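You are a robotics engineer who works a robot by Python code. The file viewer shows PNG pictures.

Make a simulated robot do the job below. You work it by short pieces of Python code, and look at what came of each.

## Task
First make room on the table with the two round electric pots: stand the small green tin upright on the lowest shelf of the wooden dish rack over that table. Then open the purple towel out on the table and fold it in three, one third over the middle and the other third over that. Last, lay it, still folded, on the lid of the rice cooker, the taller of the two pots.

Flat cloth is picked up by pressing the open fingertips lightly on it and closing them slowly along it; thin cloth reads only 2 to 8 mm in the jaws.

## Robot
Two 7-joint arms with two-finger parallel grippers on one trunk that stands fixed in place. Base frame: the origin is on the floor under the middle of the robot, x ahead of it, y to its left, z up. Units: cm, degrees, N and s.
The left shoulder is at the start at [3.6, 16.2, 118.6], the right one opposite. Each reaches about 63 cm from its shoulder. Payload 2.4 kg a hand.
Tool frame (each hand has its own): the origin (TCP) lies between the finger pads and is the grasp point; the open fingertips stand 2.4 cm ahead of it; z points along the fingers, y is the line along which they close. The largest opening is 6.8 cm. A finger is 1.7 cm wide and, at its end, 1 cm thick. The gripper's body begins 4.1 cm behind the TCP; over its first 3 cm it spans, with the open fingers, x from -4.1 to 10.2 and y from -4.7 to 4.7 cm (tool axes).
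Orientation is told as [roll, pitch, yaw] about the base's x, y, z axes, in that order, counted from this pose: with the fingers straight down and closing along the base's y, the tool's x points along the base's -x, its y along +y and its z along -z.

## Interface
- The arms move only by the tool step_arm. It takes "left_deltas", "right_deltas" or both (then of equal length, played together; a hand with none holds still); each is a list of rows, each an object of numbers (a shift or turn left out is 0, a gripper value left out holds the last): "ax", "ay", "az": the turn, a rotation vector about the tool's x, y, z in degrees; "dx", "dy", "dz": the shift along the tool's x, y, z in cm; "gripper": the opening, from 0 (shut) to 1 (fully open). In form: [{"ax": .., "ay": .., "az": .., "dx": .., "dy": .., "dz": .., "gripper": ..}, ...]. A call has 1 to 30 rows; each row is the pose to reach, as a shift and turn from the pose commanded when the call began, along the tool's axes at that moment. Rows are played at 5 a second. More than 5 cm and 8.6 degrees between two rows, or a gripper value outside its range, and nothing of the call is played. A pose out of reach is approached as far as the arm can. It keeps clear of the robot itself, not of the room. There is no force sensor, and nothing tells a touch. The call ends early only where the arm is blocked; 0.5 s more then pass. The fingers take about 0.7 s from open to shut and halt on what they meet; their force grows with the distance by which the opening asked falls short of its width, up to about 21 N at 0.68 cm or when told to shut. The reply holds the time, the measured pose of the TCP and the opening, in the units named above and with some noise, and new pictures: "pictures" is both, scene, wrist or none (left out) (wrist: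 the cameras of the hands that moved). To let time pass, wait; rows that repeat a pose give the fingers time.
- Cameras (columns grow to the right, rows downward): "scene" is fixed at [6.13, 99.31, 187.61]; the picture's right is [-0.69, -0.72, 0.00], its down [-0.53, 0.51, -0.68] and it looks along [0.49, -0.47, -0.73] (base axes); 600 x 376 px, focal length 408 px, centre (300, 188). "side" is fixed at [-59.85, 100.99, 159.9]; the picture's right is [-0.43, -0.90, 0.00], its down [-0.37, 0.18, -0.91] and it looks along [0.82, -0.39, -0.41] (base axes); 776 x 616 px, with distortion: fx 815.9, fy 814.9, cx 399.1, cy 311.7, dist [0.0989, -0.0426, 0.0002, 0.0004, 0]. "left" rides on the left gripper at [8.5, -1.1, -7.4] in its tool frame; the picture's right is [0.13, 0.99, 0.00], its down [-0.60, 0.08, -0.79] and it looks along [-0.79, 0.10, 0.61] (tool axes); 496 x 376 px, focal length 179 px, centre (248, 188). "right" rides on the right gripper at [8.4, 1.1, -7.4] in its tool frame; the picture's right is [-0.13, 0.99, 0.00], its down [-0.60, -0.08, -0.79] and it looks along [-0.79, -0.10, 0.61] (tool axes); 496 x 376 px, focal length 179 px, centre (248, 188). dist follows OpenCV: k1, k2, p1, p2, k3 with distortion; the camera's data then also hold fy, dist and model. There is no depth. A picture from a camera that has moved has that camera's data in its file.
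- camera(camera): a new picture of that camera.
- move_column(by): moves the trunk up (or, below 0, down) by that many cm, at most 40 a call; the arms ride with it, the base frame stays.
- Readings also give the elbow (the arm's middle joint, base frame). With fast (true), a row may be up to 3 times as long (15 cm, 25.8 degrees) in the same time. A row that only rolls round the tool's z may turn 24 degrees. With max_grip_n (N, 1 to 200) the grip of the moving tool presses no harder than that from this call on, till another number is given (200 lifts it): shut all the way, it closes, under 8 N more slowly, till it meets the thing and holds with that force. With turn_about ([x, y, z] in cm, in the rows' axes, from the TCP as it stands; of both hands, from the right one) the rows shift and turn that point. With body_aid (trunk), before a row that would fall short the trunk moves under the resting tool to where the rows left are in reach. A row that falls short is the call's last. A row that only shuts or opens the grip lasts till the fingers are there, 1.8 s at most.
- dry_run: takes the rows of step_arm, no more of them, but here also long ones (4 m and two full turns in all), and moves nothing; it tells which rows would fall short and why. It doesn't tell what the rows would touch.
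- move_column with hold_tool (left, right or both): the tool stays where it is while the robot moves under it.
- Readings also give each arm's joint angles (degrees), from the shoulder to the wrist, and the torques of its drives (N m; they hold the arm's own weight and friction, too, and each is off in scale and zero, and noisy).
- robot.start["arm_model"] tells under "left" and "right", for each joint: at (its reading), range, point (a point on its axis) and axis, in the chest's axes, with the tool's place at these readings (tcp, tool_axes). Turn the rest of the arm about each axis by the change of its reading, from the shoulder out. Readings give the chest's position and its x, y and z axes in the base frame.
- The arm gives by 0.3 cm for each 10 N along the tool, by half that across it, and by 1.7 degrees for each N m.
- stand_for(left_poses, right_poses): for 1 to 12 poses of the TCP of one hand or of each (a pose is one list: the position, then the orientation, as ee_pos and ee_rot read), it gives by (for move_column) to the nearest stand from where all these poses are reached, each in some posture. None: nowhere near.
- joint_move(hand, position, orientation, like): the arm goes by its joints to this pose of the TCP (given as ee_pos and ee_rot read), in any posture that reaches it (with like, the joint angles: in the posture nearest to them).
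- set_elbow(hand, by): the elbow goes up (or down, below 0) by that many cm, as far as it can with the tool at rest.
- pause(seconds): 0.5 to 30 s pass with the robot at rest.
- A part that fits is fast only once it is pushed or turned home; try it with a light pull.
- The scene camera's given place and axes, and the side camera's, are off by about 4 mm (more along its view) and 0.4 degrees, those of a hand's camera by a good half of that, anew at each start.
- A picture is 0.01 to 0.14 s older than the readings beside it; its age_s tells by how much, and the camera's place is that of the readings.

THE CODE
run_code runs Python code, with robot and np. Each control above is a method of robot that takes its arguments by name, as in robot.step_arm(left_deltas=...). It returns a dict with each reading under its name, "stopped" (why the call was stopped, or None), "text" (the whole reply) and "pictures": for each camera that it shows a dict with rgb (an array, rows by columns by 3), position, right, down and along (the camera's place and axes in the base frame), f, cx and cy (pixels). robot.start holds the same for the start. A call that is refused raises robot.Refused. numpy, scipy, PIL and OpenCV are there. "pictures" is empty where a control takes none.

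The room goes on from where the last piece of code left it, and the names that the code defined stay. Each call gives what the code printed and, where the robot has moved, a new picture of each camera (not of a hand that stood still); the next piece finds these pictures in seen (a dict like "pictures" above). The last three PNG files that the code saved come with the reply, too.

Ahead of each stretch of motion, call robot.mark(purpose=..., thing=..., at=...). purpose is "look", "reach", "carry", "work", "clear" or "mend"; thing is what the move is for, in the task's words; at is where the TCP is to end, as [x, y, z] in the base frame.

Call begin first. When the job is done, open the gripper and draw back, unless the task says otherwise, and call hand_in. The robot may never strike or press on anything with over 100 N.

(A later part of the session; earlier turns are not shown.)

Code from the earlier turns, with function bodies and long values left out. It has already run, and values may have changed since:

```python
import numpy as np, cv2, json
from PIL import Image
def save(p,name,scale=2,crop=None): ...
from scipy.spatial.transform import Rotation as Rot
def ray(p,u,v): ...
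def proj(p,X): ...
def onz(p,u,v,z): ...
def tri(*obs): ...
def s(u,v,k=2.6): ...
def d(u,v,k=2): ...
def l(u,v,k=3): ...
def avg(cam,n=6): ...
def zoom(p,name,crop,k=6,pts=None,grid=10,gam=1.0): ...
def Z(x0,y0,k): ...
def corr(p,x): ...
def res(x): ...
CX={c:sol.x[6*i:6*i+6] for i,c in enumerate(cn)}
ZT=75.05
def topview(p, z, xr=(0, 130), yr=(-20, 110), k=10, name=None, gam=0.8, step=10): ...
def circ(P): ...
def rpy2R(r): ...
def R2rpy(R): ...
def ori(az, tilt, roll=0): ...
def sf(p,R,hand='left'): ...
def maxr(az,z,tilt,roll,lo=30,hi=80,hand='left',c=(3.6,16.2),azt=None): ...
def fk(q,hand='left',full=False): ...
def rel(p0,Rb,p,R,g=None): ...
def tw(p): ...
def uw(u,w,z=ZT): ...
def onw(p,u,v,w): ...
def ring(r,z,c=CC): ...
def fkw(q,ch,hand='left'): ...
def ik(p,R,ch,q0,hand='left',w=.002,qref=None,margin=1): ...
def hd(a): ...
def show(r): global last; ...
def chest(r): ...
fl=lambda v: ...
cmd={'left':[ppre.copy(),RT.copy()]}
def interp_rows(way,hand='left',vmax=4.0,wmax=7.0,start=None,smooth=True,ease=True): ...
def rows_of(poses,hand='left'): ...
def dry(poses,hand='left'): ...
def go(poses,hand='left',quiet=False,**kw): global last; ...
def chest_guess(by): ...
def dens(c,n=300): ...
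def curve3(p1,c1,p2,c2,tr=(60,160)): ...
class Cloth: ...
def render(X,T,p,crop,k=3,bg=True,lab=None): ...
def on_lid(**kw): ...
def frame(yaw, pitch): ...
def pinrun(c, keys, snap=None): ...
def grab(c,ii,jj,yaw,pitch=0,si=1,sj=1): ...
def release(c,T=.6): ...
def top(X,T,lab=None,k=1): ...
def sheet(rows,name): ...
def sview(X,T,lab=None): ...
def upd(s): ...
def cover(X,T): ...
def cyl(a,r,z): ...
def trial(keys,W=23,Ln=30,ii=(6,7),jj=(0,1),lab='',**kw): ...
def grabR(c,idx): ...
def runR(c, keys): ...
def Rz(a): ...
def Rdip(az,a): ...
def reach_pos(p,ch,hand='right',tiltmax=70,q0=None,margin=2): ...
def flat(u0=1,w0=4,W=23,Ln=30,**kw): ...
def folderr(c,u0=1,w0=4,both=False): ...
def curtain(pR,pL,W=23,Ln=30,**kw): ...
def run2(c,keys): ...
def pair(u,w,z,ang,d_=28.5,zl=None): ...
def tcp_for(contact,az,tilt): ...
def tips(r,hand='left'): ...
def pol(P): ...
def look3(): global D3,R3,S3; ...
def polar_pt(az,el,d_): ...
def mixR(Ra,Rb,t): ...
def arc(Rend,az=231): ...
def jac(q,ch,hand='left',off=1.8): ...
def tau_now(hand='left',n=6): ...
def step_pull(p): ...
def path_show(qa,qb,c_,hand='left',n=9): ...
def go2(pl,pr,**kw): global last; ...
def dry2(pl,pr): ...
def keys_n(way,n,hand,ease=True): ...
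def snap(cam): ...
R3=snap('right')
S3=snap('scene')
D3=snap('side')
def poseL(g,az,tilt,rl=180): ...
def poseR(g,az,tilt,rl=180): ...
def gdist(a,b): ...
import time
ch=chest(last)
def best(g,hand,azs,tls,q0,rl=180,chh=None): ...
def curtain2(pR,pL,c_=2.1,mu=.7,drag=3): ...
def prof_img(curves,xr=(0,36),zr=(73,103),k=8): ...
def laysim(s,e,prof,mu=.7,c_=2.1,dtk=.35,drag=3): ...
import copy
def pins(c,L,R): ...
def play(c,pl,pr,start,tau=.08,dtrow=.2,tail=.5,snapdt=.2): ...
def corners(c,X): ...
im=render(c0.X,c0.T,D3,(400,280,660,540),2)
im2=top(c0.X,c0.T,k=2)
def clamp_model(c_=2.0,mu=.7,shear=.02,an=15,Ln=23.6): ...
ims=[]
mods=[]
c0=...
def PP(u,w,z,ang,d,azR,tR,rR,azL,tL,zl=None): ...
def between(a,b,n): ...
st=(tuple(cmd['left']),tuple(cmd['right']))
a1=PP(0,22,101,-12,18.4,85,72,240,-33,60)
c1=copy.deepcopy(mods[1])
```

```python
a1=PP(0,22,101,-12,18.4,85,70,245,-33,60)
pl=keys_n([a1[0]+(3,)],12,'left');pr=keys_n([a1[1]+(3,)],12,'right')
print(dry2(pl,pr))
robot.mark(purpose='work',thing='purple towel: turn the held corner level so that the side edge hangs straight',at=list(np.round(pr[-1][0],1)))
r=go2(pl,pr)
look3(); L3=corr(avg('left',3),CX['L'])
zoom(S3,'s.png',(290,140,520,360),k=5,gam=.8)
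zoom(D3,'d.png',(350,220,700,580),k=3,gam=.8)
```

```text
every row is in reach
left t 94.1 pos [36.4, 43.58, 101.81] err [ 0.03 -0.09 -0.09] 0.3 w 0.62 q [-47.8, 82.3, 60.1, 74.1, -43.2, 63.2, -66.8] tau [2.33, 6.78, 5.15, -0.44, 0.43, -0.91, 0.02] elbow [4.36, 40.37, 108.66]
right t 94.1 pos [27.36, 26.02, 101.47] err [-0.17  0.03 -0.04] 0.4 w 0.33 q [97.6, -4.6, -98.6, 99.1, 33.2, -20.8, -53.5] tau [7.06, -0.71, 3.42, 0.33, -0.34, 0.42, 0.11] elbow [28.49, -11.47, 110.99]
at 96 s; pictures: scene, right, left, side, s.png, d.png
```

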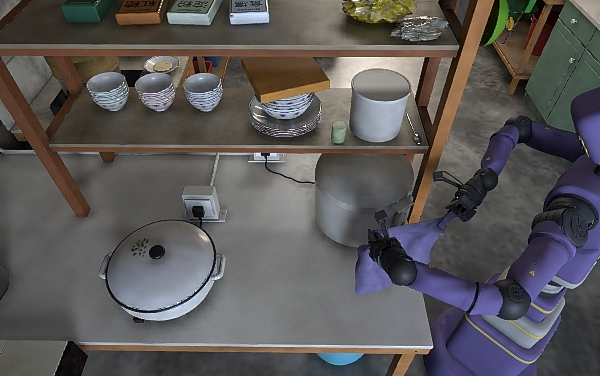

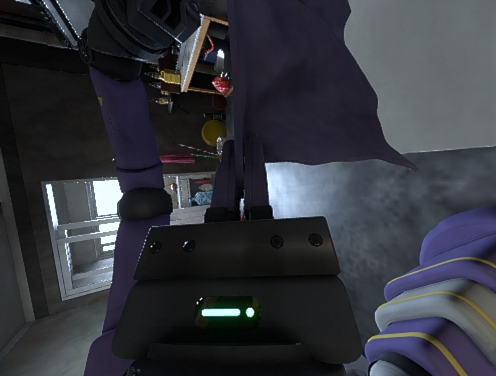

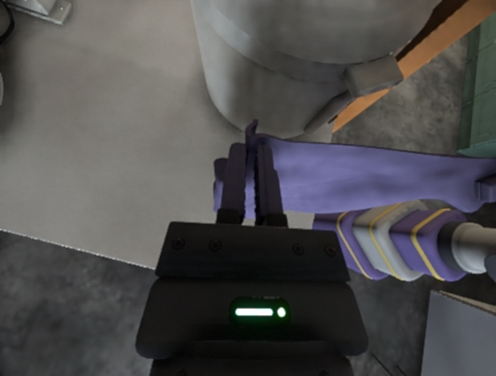

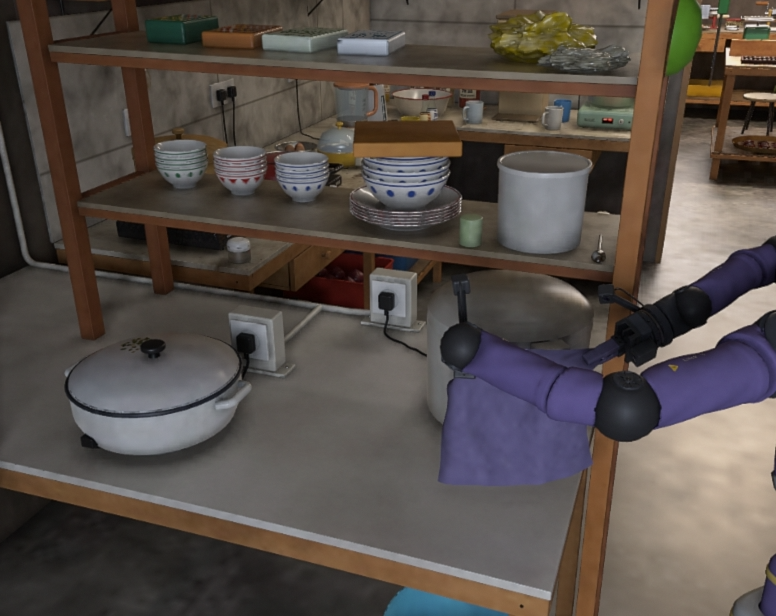

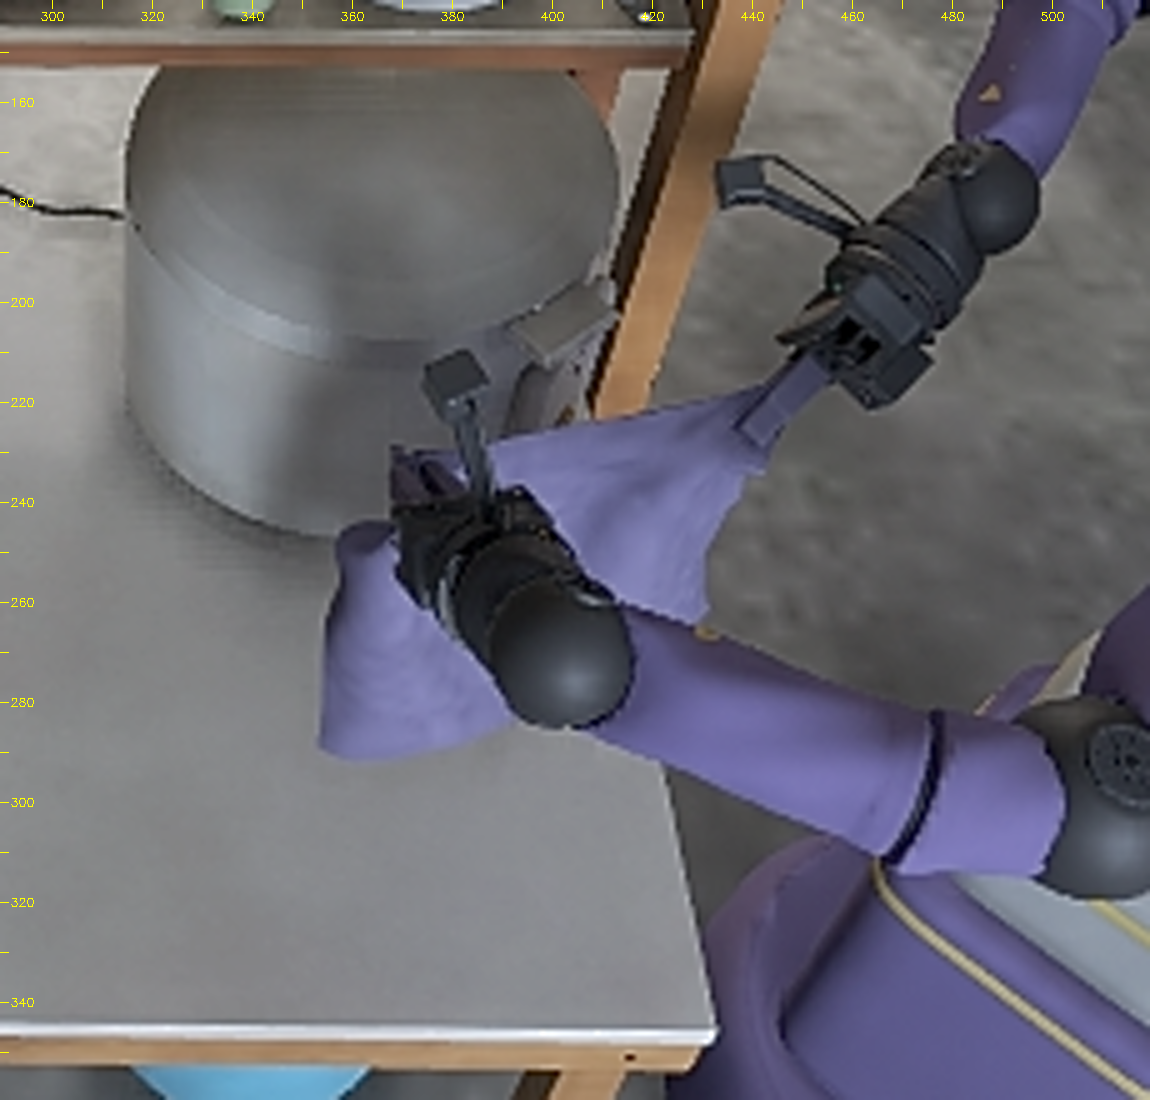

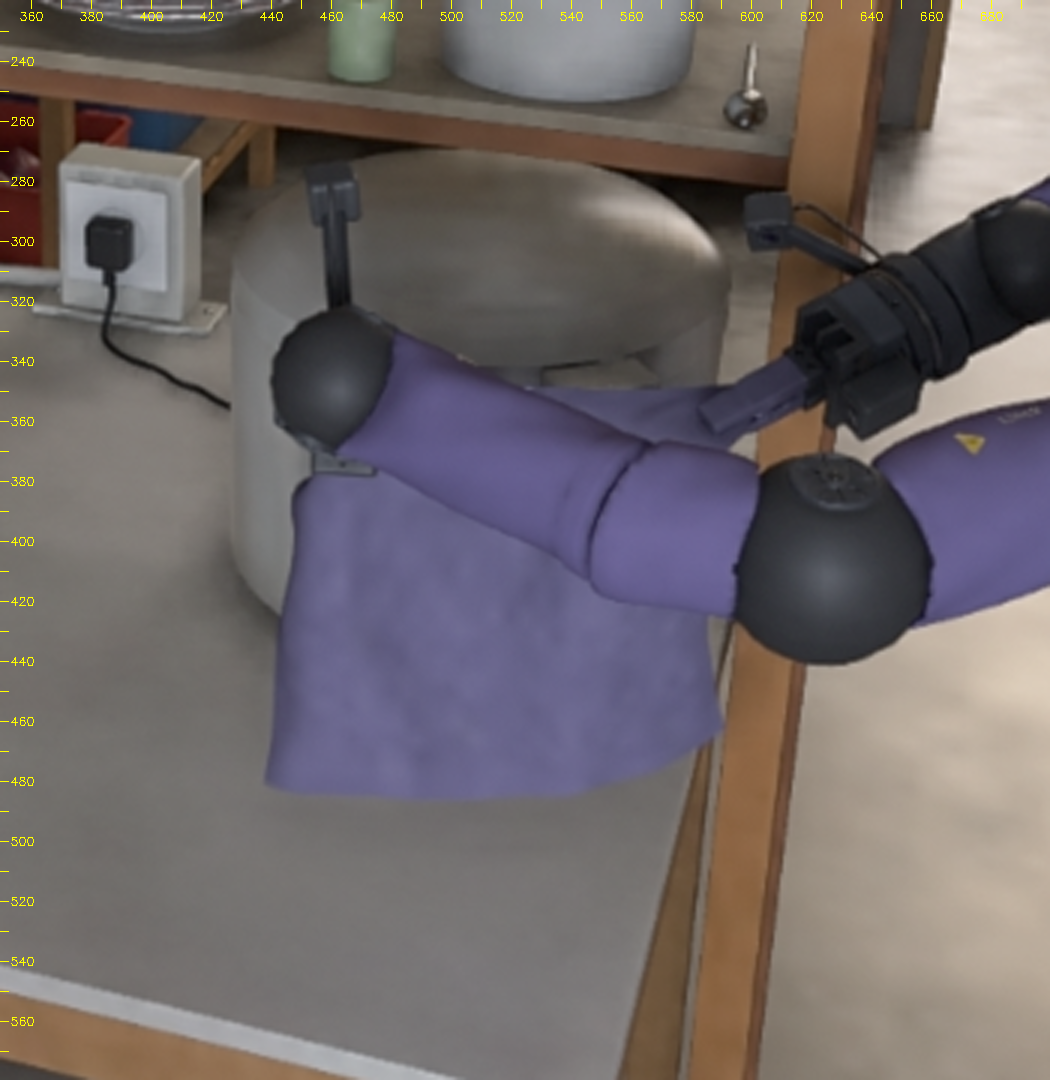

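```python
for n_,P in (('A',tri((S3,354,289),(D3,438.5,481.5))),('D',tri((R3,416.5,169.5),(D3,591,463)))):
    print(n_,np.round(tw(P[0]),1),round(P[0][2],1),P[1])
st=(tuple(cmd['left']),tuple(cmd['right']))
base=copy.deepcopy(mods[0]);base.drag=8
s0=(PP(0,21,101.5,-15,19.2,80,72,180,-30,68))
play(base,between(s0[0],st[0],5),between(s0[1],st[1],5),s0,tail=1.0);print(corners(base,base.X))
def trial(keys,mu=.7,drag=3,tau=.08,rel=True,b=None):
    c=copy.deepcopy(b or base);c.drag=drag;c.mu=mu
    ps=[PP(*k) for k in keys];o=play(c,[p[0] for p in ps],[p[1] for p in ps],st,tau=tau,tail=.4)
    if rel: o.append(release(c,.5))
    X=o[-1];print(mu,drag,tau,'cover',round(cover(X,c.T)),'zmax',round(X[:,2].max()-ZT,1),'zmin',round(X[:,2].min()-ZT,1),corners(c,X))
    return [prof_img([(tw(Y[c.I[:,j]])[:,1],Y[c.I[:,j],2]) for Y in o],xr=(-2,34),zr=(74,104)) for j in (2,7,13)]+[sview(o[-1],c.T),top(X,c.T)]
K=[(.3,17.6,100.6,-12,18.3,88,72,245,-33,60),
   (.8,13.6,99.3,-12,18.3,92,75,245,-33,60),
   (1.2,15,95.2,-11,18.3,90,73,243,-33,58),
   (1.5,17.5,91.6,-10,18.3,87,70,240,-32,56),
   (1.8,20,88,-9,18.3,84,67,235,-31,54),
   (2,22.5,84.5,-8,18.3,81,64,230,-30,52),
   (2,24.7,81.3,-7,18.3,78,61,225,-29,50),
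   (2,26.5,78.8,-6,18.3,75,58,220,-28,48),
   (2,28,77.3,-5,18.3,72,56,215,-27,46)]
sheet([trial(K),trial(K,drag=1.5,tau=.05),trial(K,drag=5,tau=.12,mu=1.)],'sim.png')
```

```text
A [21.2 15.2] 78.1 [0.22, 0.22]
D [-1.9 23.6] 81.7 [0.02, 0.02]
[[-1.8, 23.1, 101.6], [19.8, 17.2, 102.5], [19.8, 13.4, 79.0], [-2.3, 20.6, 79.6]]
0.7 3 0.08 cover 495 zmax 3.1 zmin -0.9 [[0.7, 31.2, 75.2], [24.1, 28.5, 75.2], [21.1, 8.2, 75.2], [-1.5, 11.7, 74.1]]
0.7 1.5 0.05 cover 573 zmax 0.2 zmin -1.4 [[2.5, 33.6, 75.2], [25.5, 28.6, 75.2], [20.9, 5.1, 75.2], [-1.7, 10.2, 73.6]]
1.0 5 0.12 cover 453 zmax 2.4 zmin -1.2 [[0.3, 30.2, 75.2], [23.8, 28.2, 75.2], [20.5, 8.0, 75.2], [-1.4, 14.0, 73.9]]
at 96 s; pictures: sim.png
```

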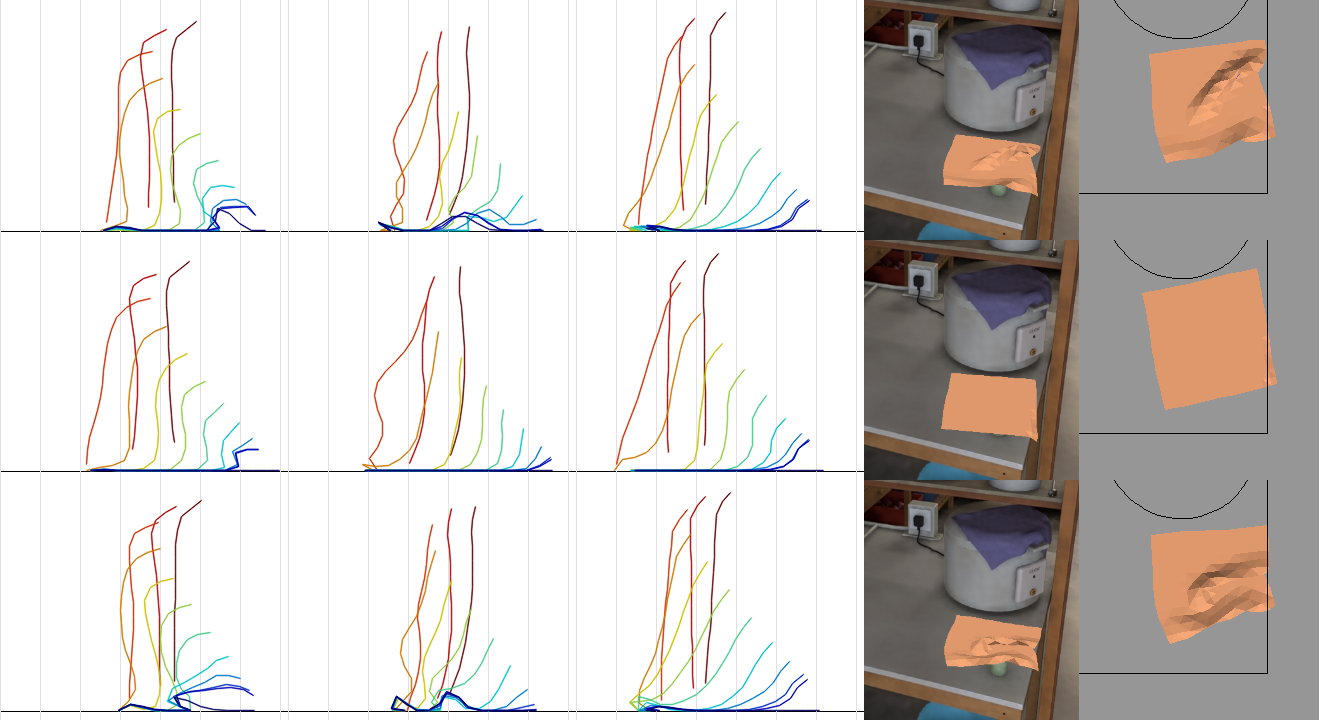

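```python
zoom(R3,'r.png',(220,0,440,200),k=5,gam=.55)
```

```text
at 96 s; pictures: r.png
```

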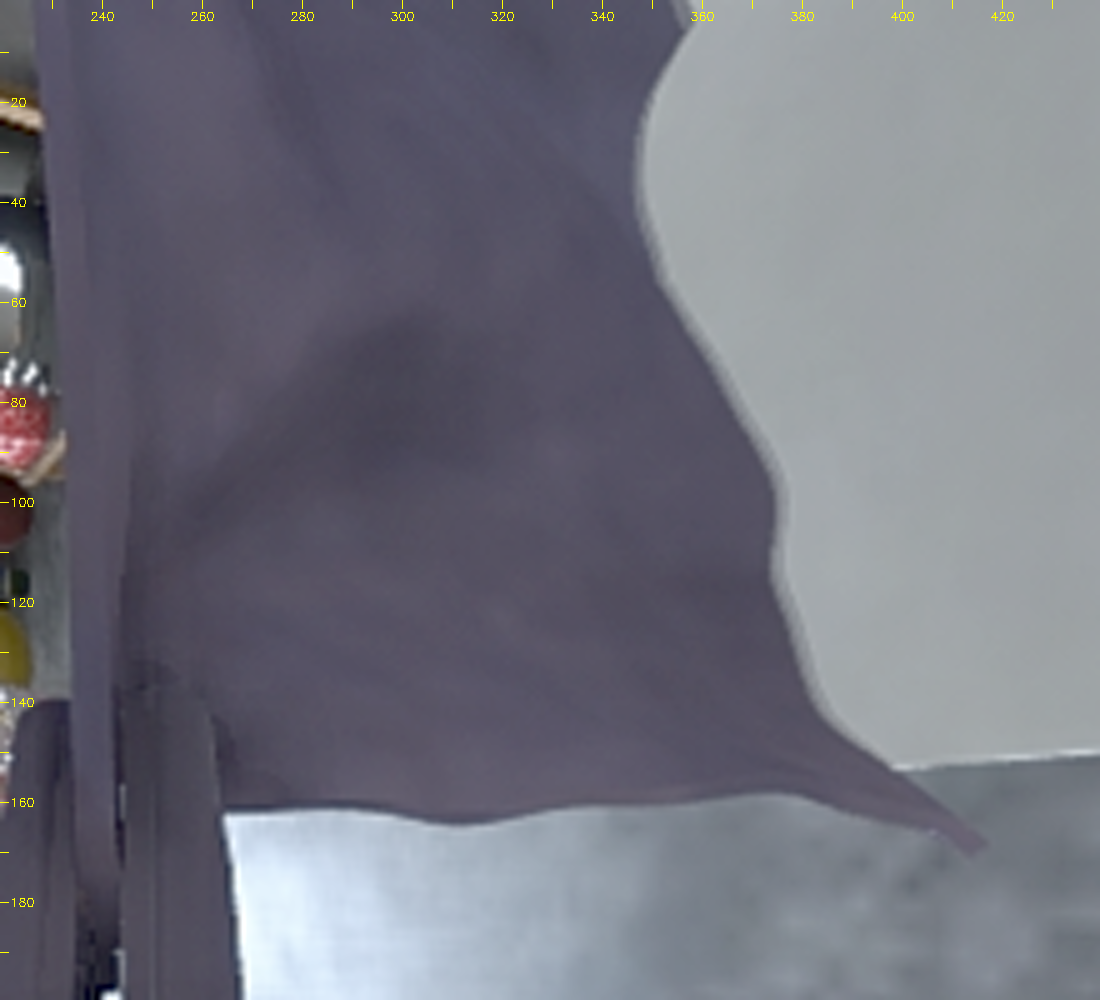

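```python
cR=[(416,169),(400,154),(384,141),(377,125),(374.5,112),(375,98),(366,78),(355,60),(348,42),(348,25),(358,5)]
cD=[(591,463),(572,474),(560,479),(545,483),(500,486),(465,485),(438.5,481.5)]
o=curve3(R3,cR,D3,cD,tr=(15,50));print(np.round(np.c_[tw(o[:,:3]),o[:,2:]],1))
cS=[(354,289),(360,291.5),(370,291),(380,288.5),(390,285)]
o=curve3(S3,cS,D3,cD,tr=(100,150));print(np.round(np.c_[tw(o[:,:3]),o[:,2:]],1))
cS=[(443,232),(438,237),(434,245),(430.5,252),(430,257),(431.5,261)]
cR2=[(265,162),(290,161),(312,164),(340,161),(375,158),(395,163),(414,171)]
o=curve3(S3,cS,R3,cR2,tr=(95,150));print(np.round(np.c_[tw(o[:,:3]),o[:,2:]],1))
```

```text
[[-1.9 23.5 81.7  0.1]
 [-0.1 21.7 81.   0.2]
 [ 1.6 19.8 80.7  0.2]
 [ 3.9 18.6 79.9  0.1]
 [ 5.8 18.  79.5  0.1]
 [ 7.7 17.7 79.   0.2]
 [10.9 16.4 78.9  0.2]
 [13.9 15.  79.2  0.2]
 [17.  13.9 79.3  0.1]
 [19.4 13.8 79.1  0.1]
 [21.5 14.8 78.5  2.1]]
[[21.  15.6 77.7  0.1]
 [19.4 14.2 78.9  0.1]
 [16.5 14.2 79.1  0.1]
 [13.5 15.  79.2  0. ]
 [10.4 16.2 79.2  0.1]]
[[-1.2 21.  99.2 10.7]
 [-0.4 21.  96.9  0.1]
 [-0.6 21.8 92.   0.1]
 [-0.5 21.9 88.4  0.2]
 [-0.5 21.  87.1  0.2]
 [-0.6 19.4 87.4  0.2]]
at 96 s; pictures: none, as the robot has not moved
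```

```python
def clamp_model2(c_=2.0,mu=.7,shear=.02,an=40,Ln=26.3,W=23.8):
    c=Cloth(W=W,Ln=Ln,nx=15,ny=15,th=.4,c=c_,mu=mu,drag=10,shear=shear);hx,hy=c.h;I=c.I
    pR,RR=cmd['right'];pL,RL=cmd['left']
    s_,k_=np.sin(np.radians(an)),np.cos(np.radians(an));e1=np.array([-s_,0,k_]);e2=np.array([k_,0,s_])
    k0=np.array([0,0,-.3])
    locR=np.array([k0,k0+hx*e1,k0+hx*e1+hy*e2])
    locL=np.array([[0,.3,2.7],[0,0,.85],[0,-.3,2.7],[-hx,.3,2.7]])
    c.pin=np.array([I[0,0],I[1,0],I[1,1],I[1,11],I[1,12],I[1,13],I[2,11]]);c.loc=(locR,locL)
    a=pR+RR@k0;b=pL+RL@locL[0];e=b-a;e[2]=0;d_=np.linalg.norm(e);e/=d_
    c.X=a+c.uv[:,1:]*e*d_/(11*hy)+c.uv[:,:1]*np.array([0,0,-1.])+np.array([0,0,1.])*c.uv[:,1:]/12
    X0=c.X[c.pin].copy();X1=pins(c,cmd['left'],cmd['right'])
    c.run(.6,lambda s_:X0+(X1-X0)*s_);c.run(1.0,lambda s_:X1)
    return c
ims=[];mods=[]
for sh,c_ in ((.005,1.7),(.02,2.0),(.005,2.2)):
    c0=clamp_model2(shear=sh,c_=c_);print(sh,corners(c0,c0.X));mods.append(c0);b=c0.X[c0.I[-1,::2]];print(np.round(np.c_[tw(b),b[:,2]],1).tolist())
    ims.append(np.vstack([render(c0.X,c0.T,D3,(400,280,660,540),1)[:260,:240],top(c0.X,c0.T,k=1)]))
Image.fromarray(np.hstack(ims)).save('sim.png')
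```

```text
0.005 [[-1.3, 23.1, 101.6], [17.3, 21.2, 100.0], [22.8, 16.0, 78.4], [-1.0, 22.6, 78.4]]
[[-1.0, 22.6, 78.4], [2.5, 22.1, 77.3], [5.9, 21.5, 75.7], [9.6, 20.7, 75.2], [13.1, 19.3, 75.6], [16.0, 17.8, 77.3], [19.1, 16.4, 79.0], [22.8, 16.0, 78.4]]
0.02 [[-1.3, 23.1, 101.6], [17.9, 21.3, 100.7], [22.8, 15.8, 78.9], [-2.4, 20.4, 78.4]]
[[-2.4, 20.4, 78.4], [1.2, 19.7, 77.7], [4.8, 19.0, 76.9], [8.5, 18.1, 76.7], [12.0, 16.7, 77.1], [15.5, 15.5, 78.0], [19.1, 15.1, 78.8], [22.8, 15.8, 78.9]]
0.005 [[-1.3, 23.1, 101.6], [17.9, 21.2, 100.4], [23.1, 16.4, 78.6], [-1.0, 22.5, 78.4]]
[[-1.0, 22.5, 78.4], [2.5, 21.9, 77.3], [5.9, 21.3, 75.7], [9.6, 20.6, 75.2], [13.1, 19.3, 75.7], [16.3, 18.2, 77.4], [19.5, 17.2, 78.9], [23.1, 16.4, 78.6]]
at 96 s; pictures: sim.png
```

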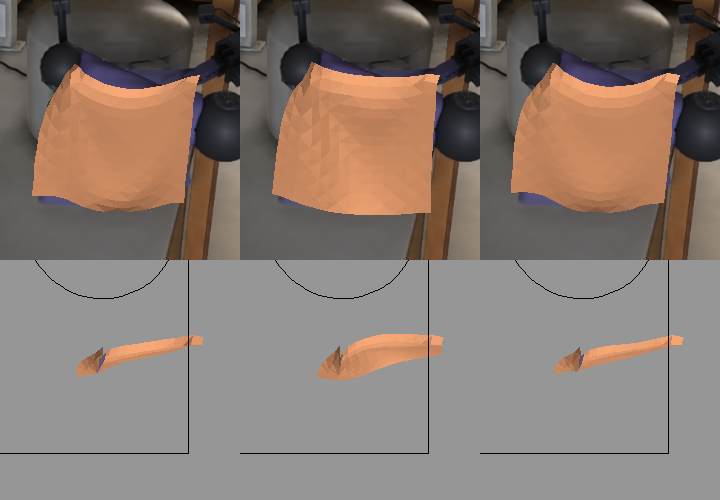

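```python
def clamp_model2(c_=2.0,mu=.7,shear=.02,an=40,Ln=26.3,W=23.2):
    c=Cloth(W=W,Ln=Ln,nx=14,ny=16,th=.4,c=c_,mu=mu,drag=10,shear=shear);hx,hy=c.h;I=c.I
    pR,RR=cmd['right'];pL,RL=cmd['left']
    s_,k_=np.sin(np.radians(an)),np.cos(np.radians(an));e1=np.array([-s_,0,k_]);e2=np.array([k_,0,s_])
    k0=np.array([0,0,-.3])
    locR=np.array([k0,k0+hx*e1,k0+hx*e1+hy*e2])
    locL=np.array([[0,.3,2.6],[0,0,.87],[0,-.3,2.6],[-hx,.3,2.6]])
    c.pin=np.array([I[0,0],I[1,0],I[1,1],I[1,11],I[1,12],I[1,13],I[2,11]]);c.loc=(locR,locL)
    a=pR+RR@k0;b=pL+RL@locL[0];e=b-a;e[2]=0;d_=np.linalg.norm(e);e/=d_
    c.X=a+c.uv[:,1:]*e*d_/(11*hy)+c.uv[:,:1]*np.array([0,0,-1.])+np.array([0,0,1.])*c.uv[:,1:]/12
    X0=c.X[c.pin].copy();X1=pins(c,cmd['left'],cmd['right'])
    c.run(.6,lambda s_:X0+(X1-X0)*s_);c.run(1.0,lambda s_:X1)
    return c
base=clamp_model2(shear=.02,c_=1.9);b=base.X[base.I[-1,::2]];print(np.round(np.c_[tw(b),b[:,2]],1).tolist())
def mk(rows):
    # rows: (uR,wR,zR,uL,wL,zL)
    n=len(rows);out=[]
    for i,(uR,wR,zR,uL,wL,zL) in enumerate(rows):
        f=np.clip((wR-13.5)/17,0,1) if i>1 else [.3,0][i];g=np.clip((100-zR)/23,0,1)
        out.append((poseL(uw(uL,wL,zL),-33+6*g,60-15*g)+(0,),poseR(uw(uR,wR,zR),92-22*f,75-19*f,245-35*g)+(0,)))
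    return out
def trial(rows,mu=.7,drag=3,tau=.08,rel=True,b=None):
    c=copy.deepcopy(b or base);c.drag=drag;c.mu=mu
    ps=mk(rows);o=play(c,[p[0] for p in ps],[p[1] for p in ps],st,tau=tau,tail=.4)
    if rel: o.append(release(c,.5))
    X=o[-1];print(mu,drag,tau,'cover',round(cover(X,c.T)),'zmax',round(X[:,2].max()-ZT,1),'zmin',round(X[:,2].min()-ZT,1),corners(c,X))
    return [prof_img([(tw(Y[c.I[:,j]])[:,1],Y[c.I[:,j],2]) for Y in o],xr=(-2,34),zr=(74,104)) for j in (2,7,13)]+[sview(o[-1],c.T),top(X,c.T)]
def rowsof(R,d=18.3):
    out=[]
    for u,w,z,ang,dz in R:
        h=np.sqrt(d*d-dz*dz);out.append((u,w,z,u+h*np.cos(np.radians(ang)),w+h*np.sin(np.radians(ang)),z+dz))
    return out
RA=rowsof([(.4,17.6,100.6,-12,.7),(1,13.6,99.6,-12,1.3),(1.3,14.8,97.4,-12,1.8),(1.5,17.5,94,-12,1.8),(1.7,20.3,90.3,-12,1.6),(1.9,23,86.6,-12,1.3),(2,25.5,83,-12,1),(2,27.8,80,-12,.6),(2,29.6,78,-12,.3),(2,30.8,77,-12,0)])
t0=time.time()
sheet([trial(RA),trial(RA,drag=1.5,tau=.05),trial(RA,drag=5,tau=.12,mu=1.)],'sim.png');print(time.time()-t0)
```

```text
[[-1.5, 20.9, 79.0], [1.9, 20.2, 78.5], [5.3, 19.5, 78.0], [8.7, 18.5, 77.9], [11.9, 17.2, 78.2], [14.9, 15.5, 79.0], [18.2, 14.4, 79.6], [21.4, 15.6, 79.2]]
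0.7 3 0.08 cover 597 zmax 2.0 zmin 0.2 [[2.4, 32.9, 75.2], [22.5, 28.5, 75.2], [26.2, 6.7, 75.2], [0.1, 9.9, 75.2]]
0.7 1.5 0.05 cover 605 zmax 1.8 zmin 0.2 [[2.2, 33.4, 75.2], [24.7, 29.9, 75.2], [26.1, 7.5, 75.2], [-0.1, 10.3, 75.2]]
1.0 5 0.12 cover 478 zmax 3.3 zmin 0.2 [[2.1, 31.9, 75.2], [20.9, 29.0, 75.2], [25.3, 9.1, 75.2], [0.5, 12.6, 75.2]]
13.755692720413208
at 96 s; pictures: sim.png
```

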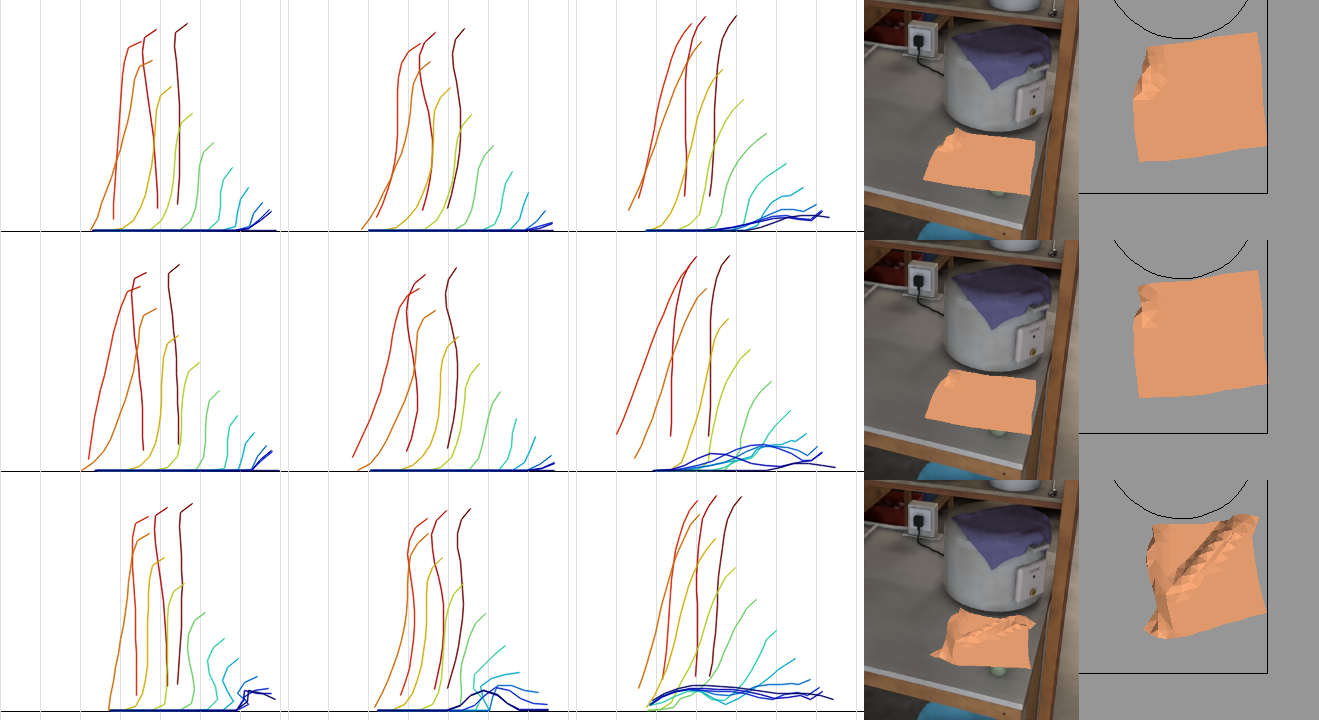

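```python
RB=rowsof([(.3,17.4,100.6,-12,.7),(.6,13.2,100,-13,1.2),(.8,13.6,98.2,-14,1.5),(1.1,16.4,95.3,-14,1.6),(1.4,19.5,91.7,-13,1.5),(1.7,22.5,87.8,-12,1.3),(2,25.3,84,-12,1),(2,27.8,80.6,-12,.6),(2,29.6,78.2,-12,.3),(2,30.8,77,-12,0)])
sheet([trial(RB),trial(RB,drag=1.5,tau=.05),trial(RB,drag=5,tau=.12,mu=1.)],'sim.png')
ps=mk(RB);pl=[p[0] for p in ps];pr=[p[1] for p in ps]
print(dry2(pl,pr))
for h,P in (('left',pl),('right',pr)):
    prev=cmd[h];q=np.array(last[h+'_joint angles'])
    for a in P:
        q,e,ea=ik(a[0],a[1],ch,q,h);T,A,pts=fkw(q,ch,h)
        print(h,round(np.linalg.norm(a[0]-prev[0]),1),round(np.degrees(Rot.from_matrix(prev[1].T@a[1]).magnitude()),1),np.round(q),round(e,2),np.round(a[0],1),'wr',np.round(pts[5],1),'cam',np.round(a[0]+a[1]@[9,0,-7.4],1));prev=a
```

```text
0.7 3 0.08 cover 618 zmax 0.2 zmin -0.7 [[1.7, 32.6, 75.2], [27.6, 29.6, 75.2], [25.5, 6.5, 75.2], [-0.4, 9.7, 74.3]]
0.7 1.5 0.05 cover 618 zmax 0.2 zmin -0.7 [[2.3, 33.6, 75.2], [28.2, 29.9, 75.2], [25.3, 6.8, 75.2], [-0.5, 10.7, 74.4]]
1.0 5 0.12 cover 504 zmax 2.8 zmin -0.1 [[4.3, 33.8, 75.2], [19.5, 29.4, 75.2], [24.4, 8.2, 75.2], [-0.2, 11.1, 75.0]]
every row is in reach
left 4.6 0.0 [-47.  82.  62.  63. -42.  73. -73.] 0.0 [ 33.3  47.  102.2] wr [ 21.2  54.9 110.5] cam [ 31.7  48.1 113.7]
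left 4.5 0.0 [-46.  83.  62.  49. -40.  83. -81.] 0.0 [ 30.2  50.4 102.1] wr [ 18.2  58.2 110.4] cam [ 28.6  51.4 113.6]
left 1.5 1.3 [-47.  83.  59.  50. -39.  81. -82.] 0.0 [ 30.4  50.4 100.6] wr [ 18.4  58.  109.2] cam [ 29.   51.3 112.2]
left 4.0 2.0 [-50.  84.  53.  58. -35.  70. -82.] 0.0 [32.6 48.6 97.9] wr [ 20.8  55.9 106.9] cam [ 31.5  49.2 109.5]
left 5.0 2.5 [-56.  89.  45.  62. -25.  58. -86.] 0.0 [35.3 46.4 94.2] wr [ 23.7  53.3 103.9] cam [ 34.6  46.8 105.9]
left 5.3 2.7 [-65.  98.  37.  62.  -8.  47. -95.] 0.0 [37.9 44.3 90.2] wr [ 26.6  50.8 100.4] cam [ 37.7  44.4 101.9]
left 5.0 2.7 [ -65.  120.    1.   61.   46.   47. -122.] 0.18 [40.2 42.5 86.2] wr [29.  48.3 97.1] cam [40.3 42.4 97.8]
left 4.5 2.4 [ -65.  125.    0.   70.   57.   34. -131.] 1.85 [42.  40.7 82.4] wr [30.1 44.4 95.6] cam [42.5 40.4 94.1]
left 3.2 1.7 [ -65.  128.    0.   75.   66.   27. -137.] 3.55 [43.3 39.4 79.8] wr [30.9 41.8 95. ] cam [44.1 38.9 91.4]
left 1.9 0.8 [ -65.  130.    0.   77.   71.   23. -141.] 4.71 [44.1 38.5 78.3] wr [31.4 40.3 94.8] cam [45.1 38.  89.9]
right 4.6 0.8 [ 96. -14. -98.  93.  33. -24. -53.] 0.0 [ 24.5  29.5 101.1] wr [ 23.3  14.  107. ] cam [ 32.2  23.2 107.3]
right 4.1 8.7 [ 89. -21. -99.  84.  27. -15. -56.] 0.0 [ 21.9  32.6 100.4] wr [ 22.5  16.6 104.7] cam [ 30.3  26.7 106. ]
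right 1.9 2.7 [  86.  -20. -100.   82.   24.  -14.  -58.] 0.0 [22.3 32.5 98.6] wr [ 22.9  16.4 102.9] cam [ 30.5  26.7 104.6]
right 3.9 5.8 [  84.  -17. -103.   83.   21.  -16.  -60.] 0.0 [24.4 30.7 95.8] wr [ 24.   14.9 101. ] cam [ 31.9  24.9 102.6]
right 4.6 6.6 [  82.  -14. -106.   83.   17.  -17.  -62.] 0.0 [26.7 28.8 92.3] wr [25.2 13.4 98.4] cam [ 33.3  23.2 100.1]
right 4.8 6.6 [  79.  -12. -110.   79.   13.  -16.  -65.] 0.0 [29.  26.9 88.4] wr [26.5 12.1 95.5] cam [34.7 21.8 97.2]
right 4.6 6.1 [  76.  -11. -113.   74.   10.  -14.  -67.] 0.0 [31.1 25.2 84.7] wr [27.7 10.9 92.6] cam [36.1 20.6 94.2]
right 4.1 5.3 [  73.  -11. -116.   68.    7.  -13.  -69.] 0.0 [32.8 23.5 81.4] wr [28.8  9.8 89.9] cam [37.1 19.5 91.5]
right 2.9 3.7 [  71.  -11. -117.   63.    5.  -11.  -71.] 0.0 [34.  22.2 79. ] wr [29.5  9.1 88.1] cam [37.9 18.8 89.5]
right 1.7 1.8 [  70.  -11. -118.   60.    4.   -9.  -71.] 0.0 [34.9 21.4 77.8] wr [30.2  8.5 87.1] cam [38.5 18.2 88.4]
at 99 s; pictures: scene, side, sim.png
```

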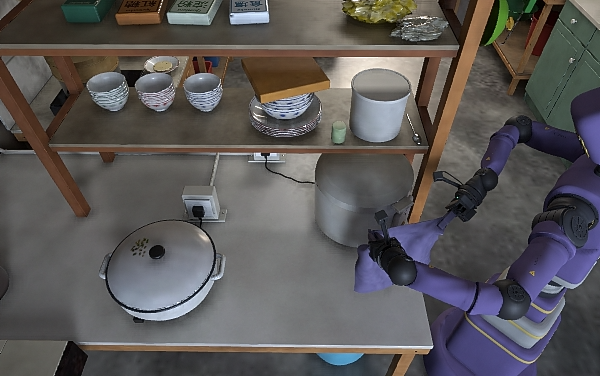

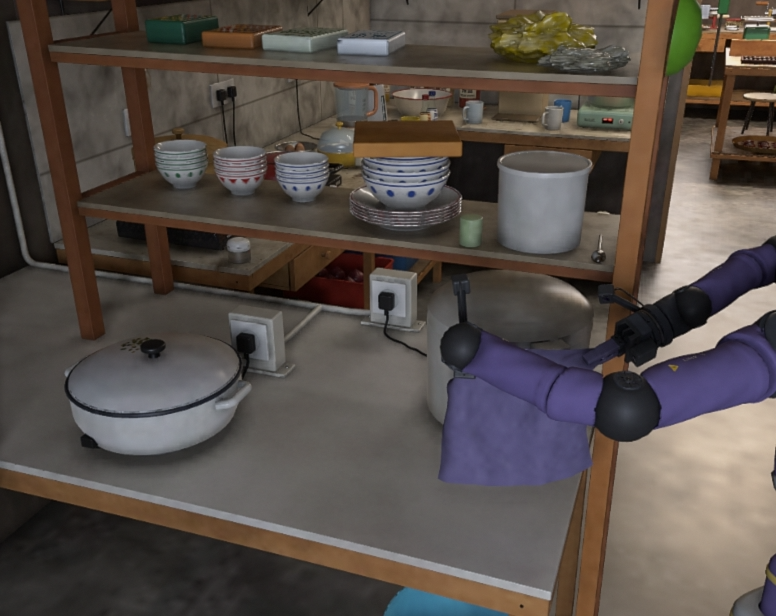

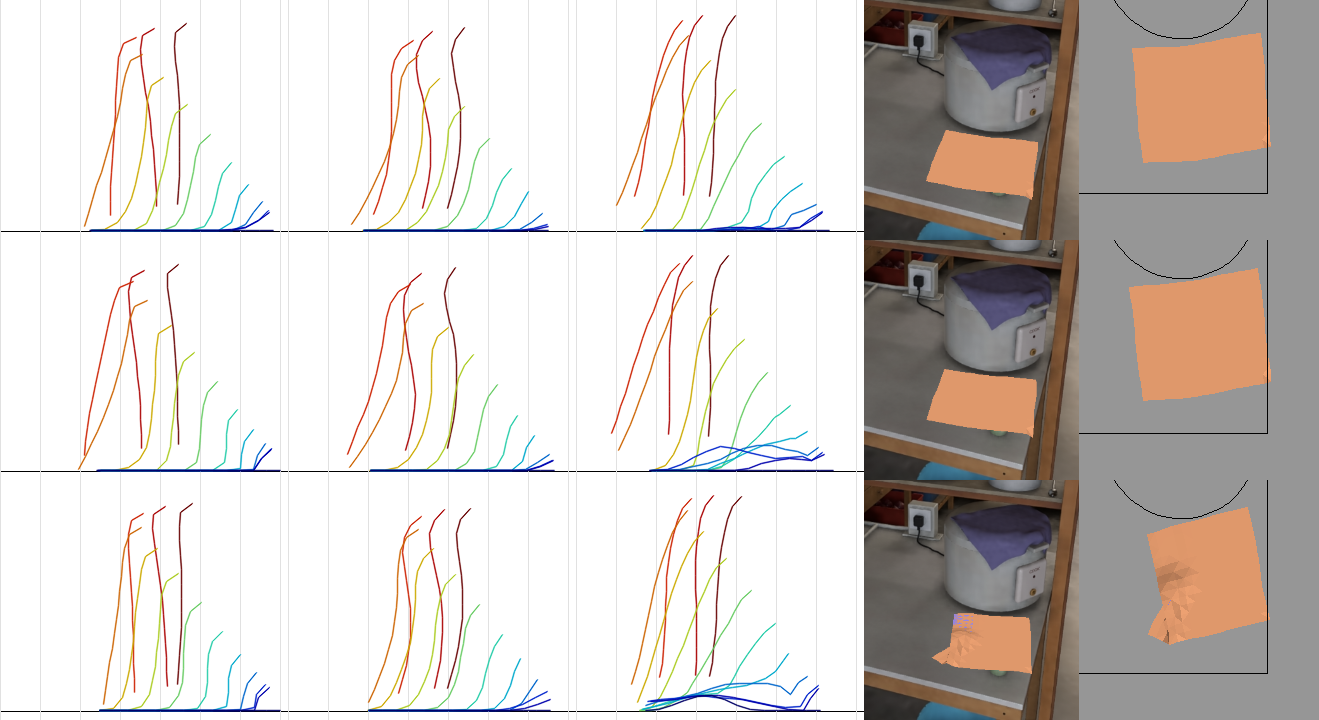

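```python
ps=mk(RB)[:4];pl=[p[0] for p in ps];pr=[p[1] for p in ps]
pr[0]=poseR(uw(*RB[0][:3]),88.5,72.5,245)+(0,)
prev=cmd['right']
for a in pr: print(round(np.linalg.norm(a[0]-prev[0]),1),round(np.degrees(Rot.from_matrix(prev[1].T@a[1]).magnitude()),1));prev=a
robot.mark(purpose='work',thing='purple towel: swing its lower edge out and lay it open on the table',at=list(np.round(pl[-1][0],1)))
r=go2(pl,pr)
look3(); L3=corr(avg('left',3),CX['L'])
zoom(S3,'s.png',(290,140,520,360),k=5,gam=.8)
zoom(D3,'d.png',(350,240,700,600),k=3,gam=.8)
```

```text
4.6 4.3
4.2 4.3
1.9 2.7
3.9 5.8
left t 100.8 pos [32.56, 48.66, 97.81] err [-0.02  0.11 -0.07] 0.4 w 0.61 q [-46.2, 81.6, 52.6, 59.6, -38.7, 70.9, -80.2] tau [2.19, 7.07, 4.73, 0.2, 0.62, -0.51, 0.06] elbow [4.27, 40.09, 108.65]
right t 100.8 pos [24.28, 30.64, 95.96] err [-0.15 -0.07  0.19] 0.3 w 0.33 q [84.4, -15.9, -102.4, 85.9, 19.7, -17.1, -58.7] tau [6.34, -1.2, 3.36, 0.93, -0.51, 0.36, -0.03] elbow [26.3, -7.1, 105.45]
at 102 s; pictures: scene, right, left, side, s.png, d.png
```

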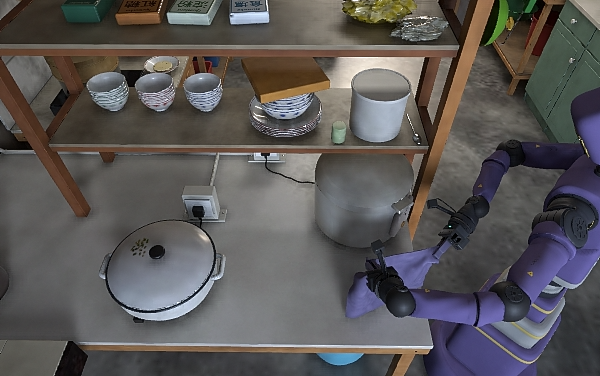

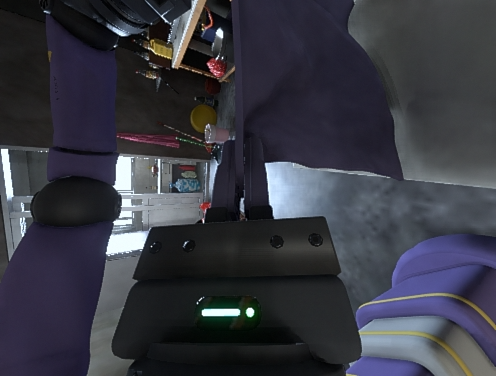

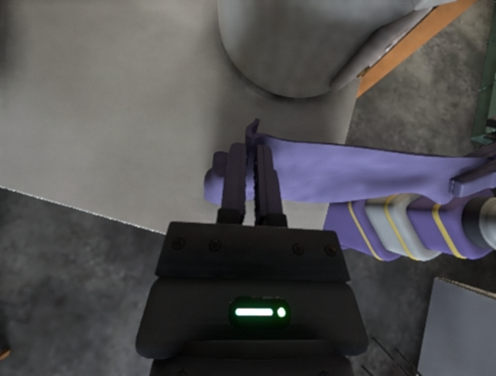

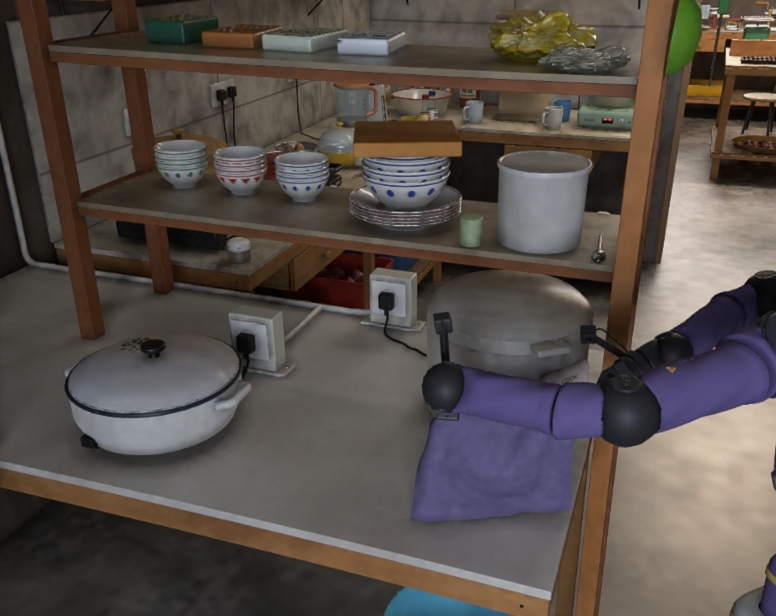

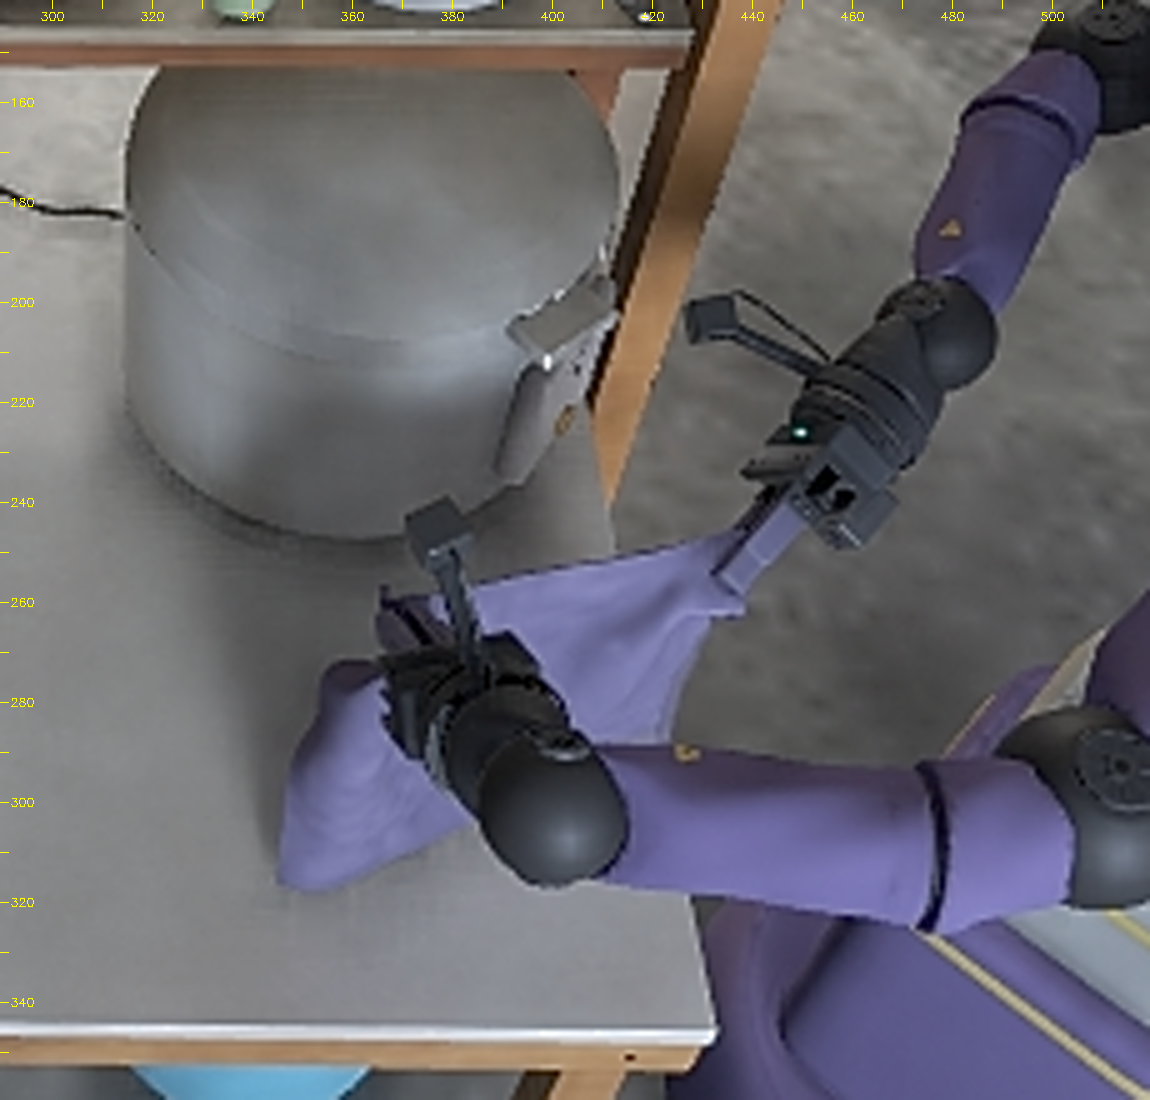

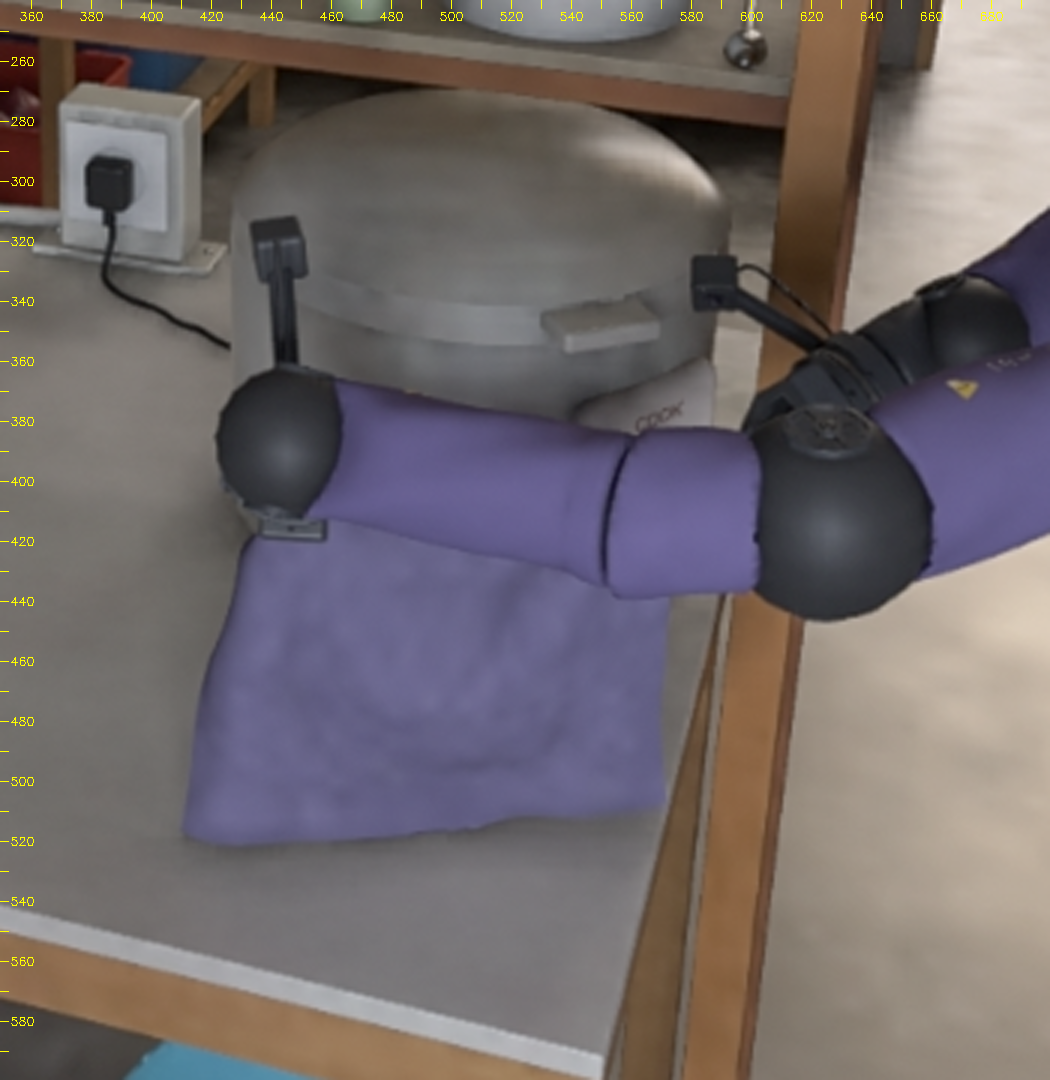

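```python
zoom(R3,'r.png',(220,0,440,220),k=5,gam=.55)
zoom(D3,'d.png',(395,420,595,540),k=6,gam=.7)
print(last['text'][:600])
for u,v in [(411,517),(425,521),(460,519.5),(490,516),(520,511.5),(545,511),(571,507)]:
    print((u,v),np.round(tw(onz(D3,u,v,ZT+.1)),1))
for u,v in [(345,315.5),(353,317.5),(365,313),(380,307)]:
    print((u,v),np.round(tw(onz(S3,u,v,ZT+.1)),1))
```

```text
clock: 100.8
left_ee_pos: [32.56, 48.66, 97.81]
left_ee_rot: [0.6, 57.0, 148.6]
left_gripper_width: 0.61
left_joint angles: [-46.2, 81.6, 52.6, 59.6, -38.7, 70.9, -80.2]
left_joint torques: [2.19, 7.07, 4.73, 0.2, 0.62, -0.51, 0.06]
left_elbow: [4.27, 40.09, 108.65]
right_ee_pos: [24.28, 30.64, 95.96]
right_ee_rot: [-68.8, 30.2, -170.4]
right_gripper_width: 0.33
right_joint angles: [84.4, -15.9, -102.4, 85.9, 19.7, -17.1, -58.7]
right_joint torques: [6.34, -1.2, 3.36, 0.93, -0.51, 0.36, -0.03]
right_elbow: [26.3, -7.1, 105.45]
left joints allow a turn about the tool's z of: [90.0, -250.0]
righ
(411, 517) [23.9  8.4]
(425, 521) [21.4  8.2]
(460, 519.5) [16.3 10.5]
(490, 516) [12. 13.]
(520, 511.5) [ 7.7 15.7]
(545, 511) [ 4.  17.3]
(571, 507) [ 0.2 19.7]
(345, 315.5) [23.9  8.4]
(353, 317.5) [21.6  7.8]
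(365, 313) [18.   9.3]
(380, 307) [13.4 11.2]
at 102 s; pictures: r.png, d.png
```

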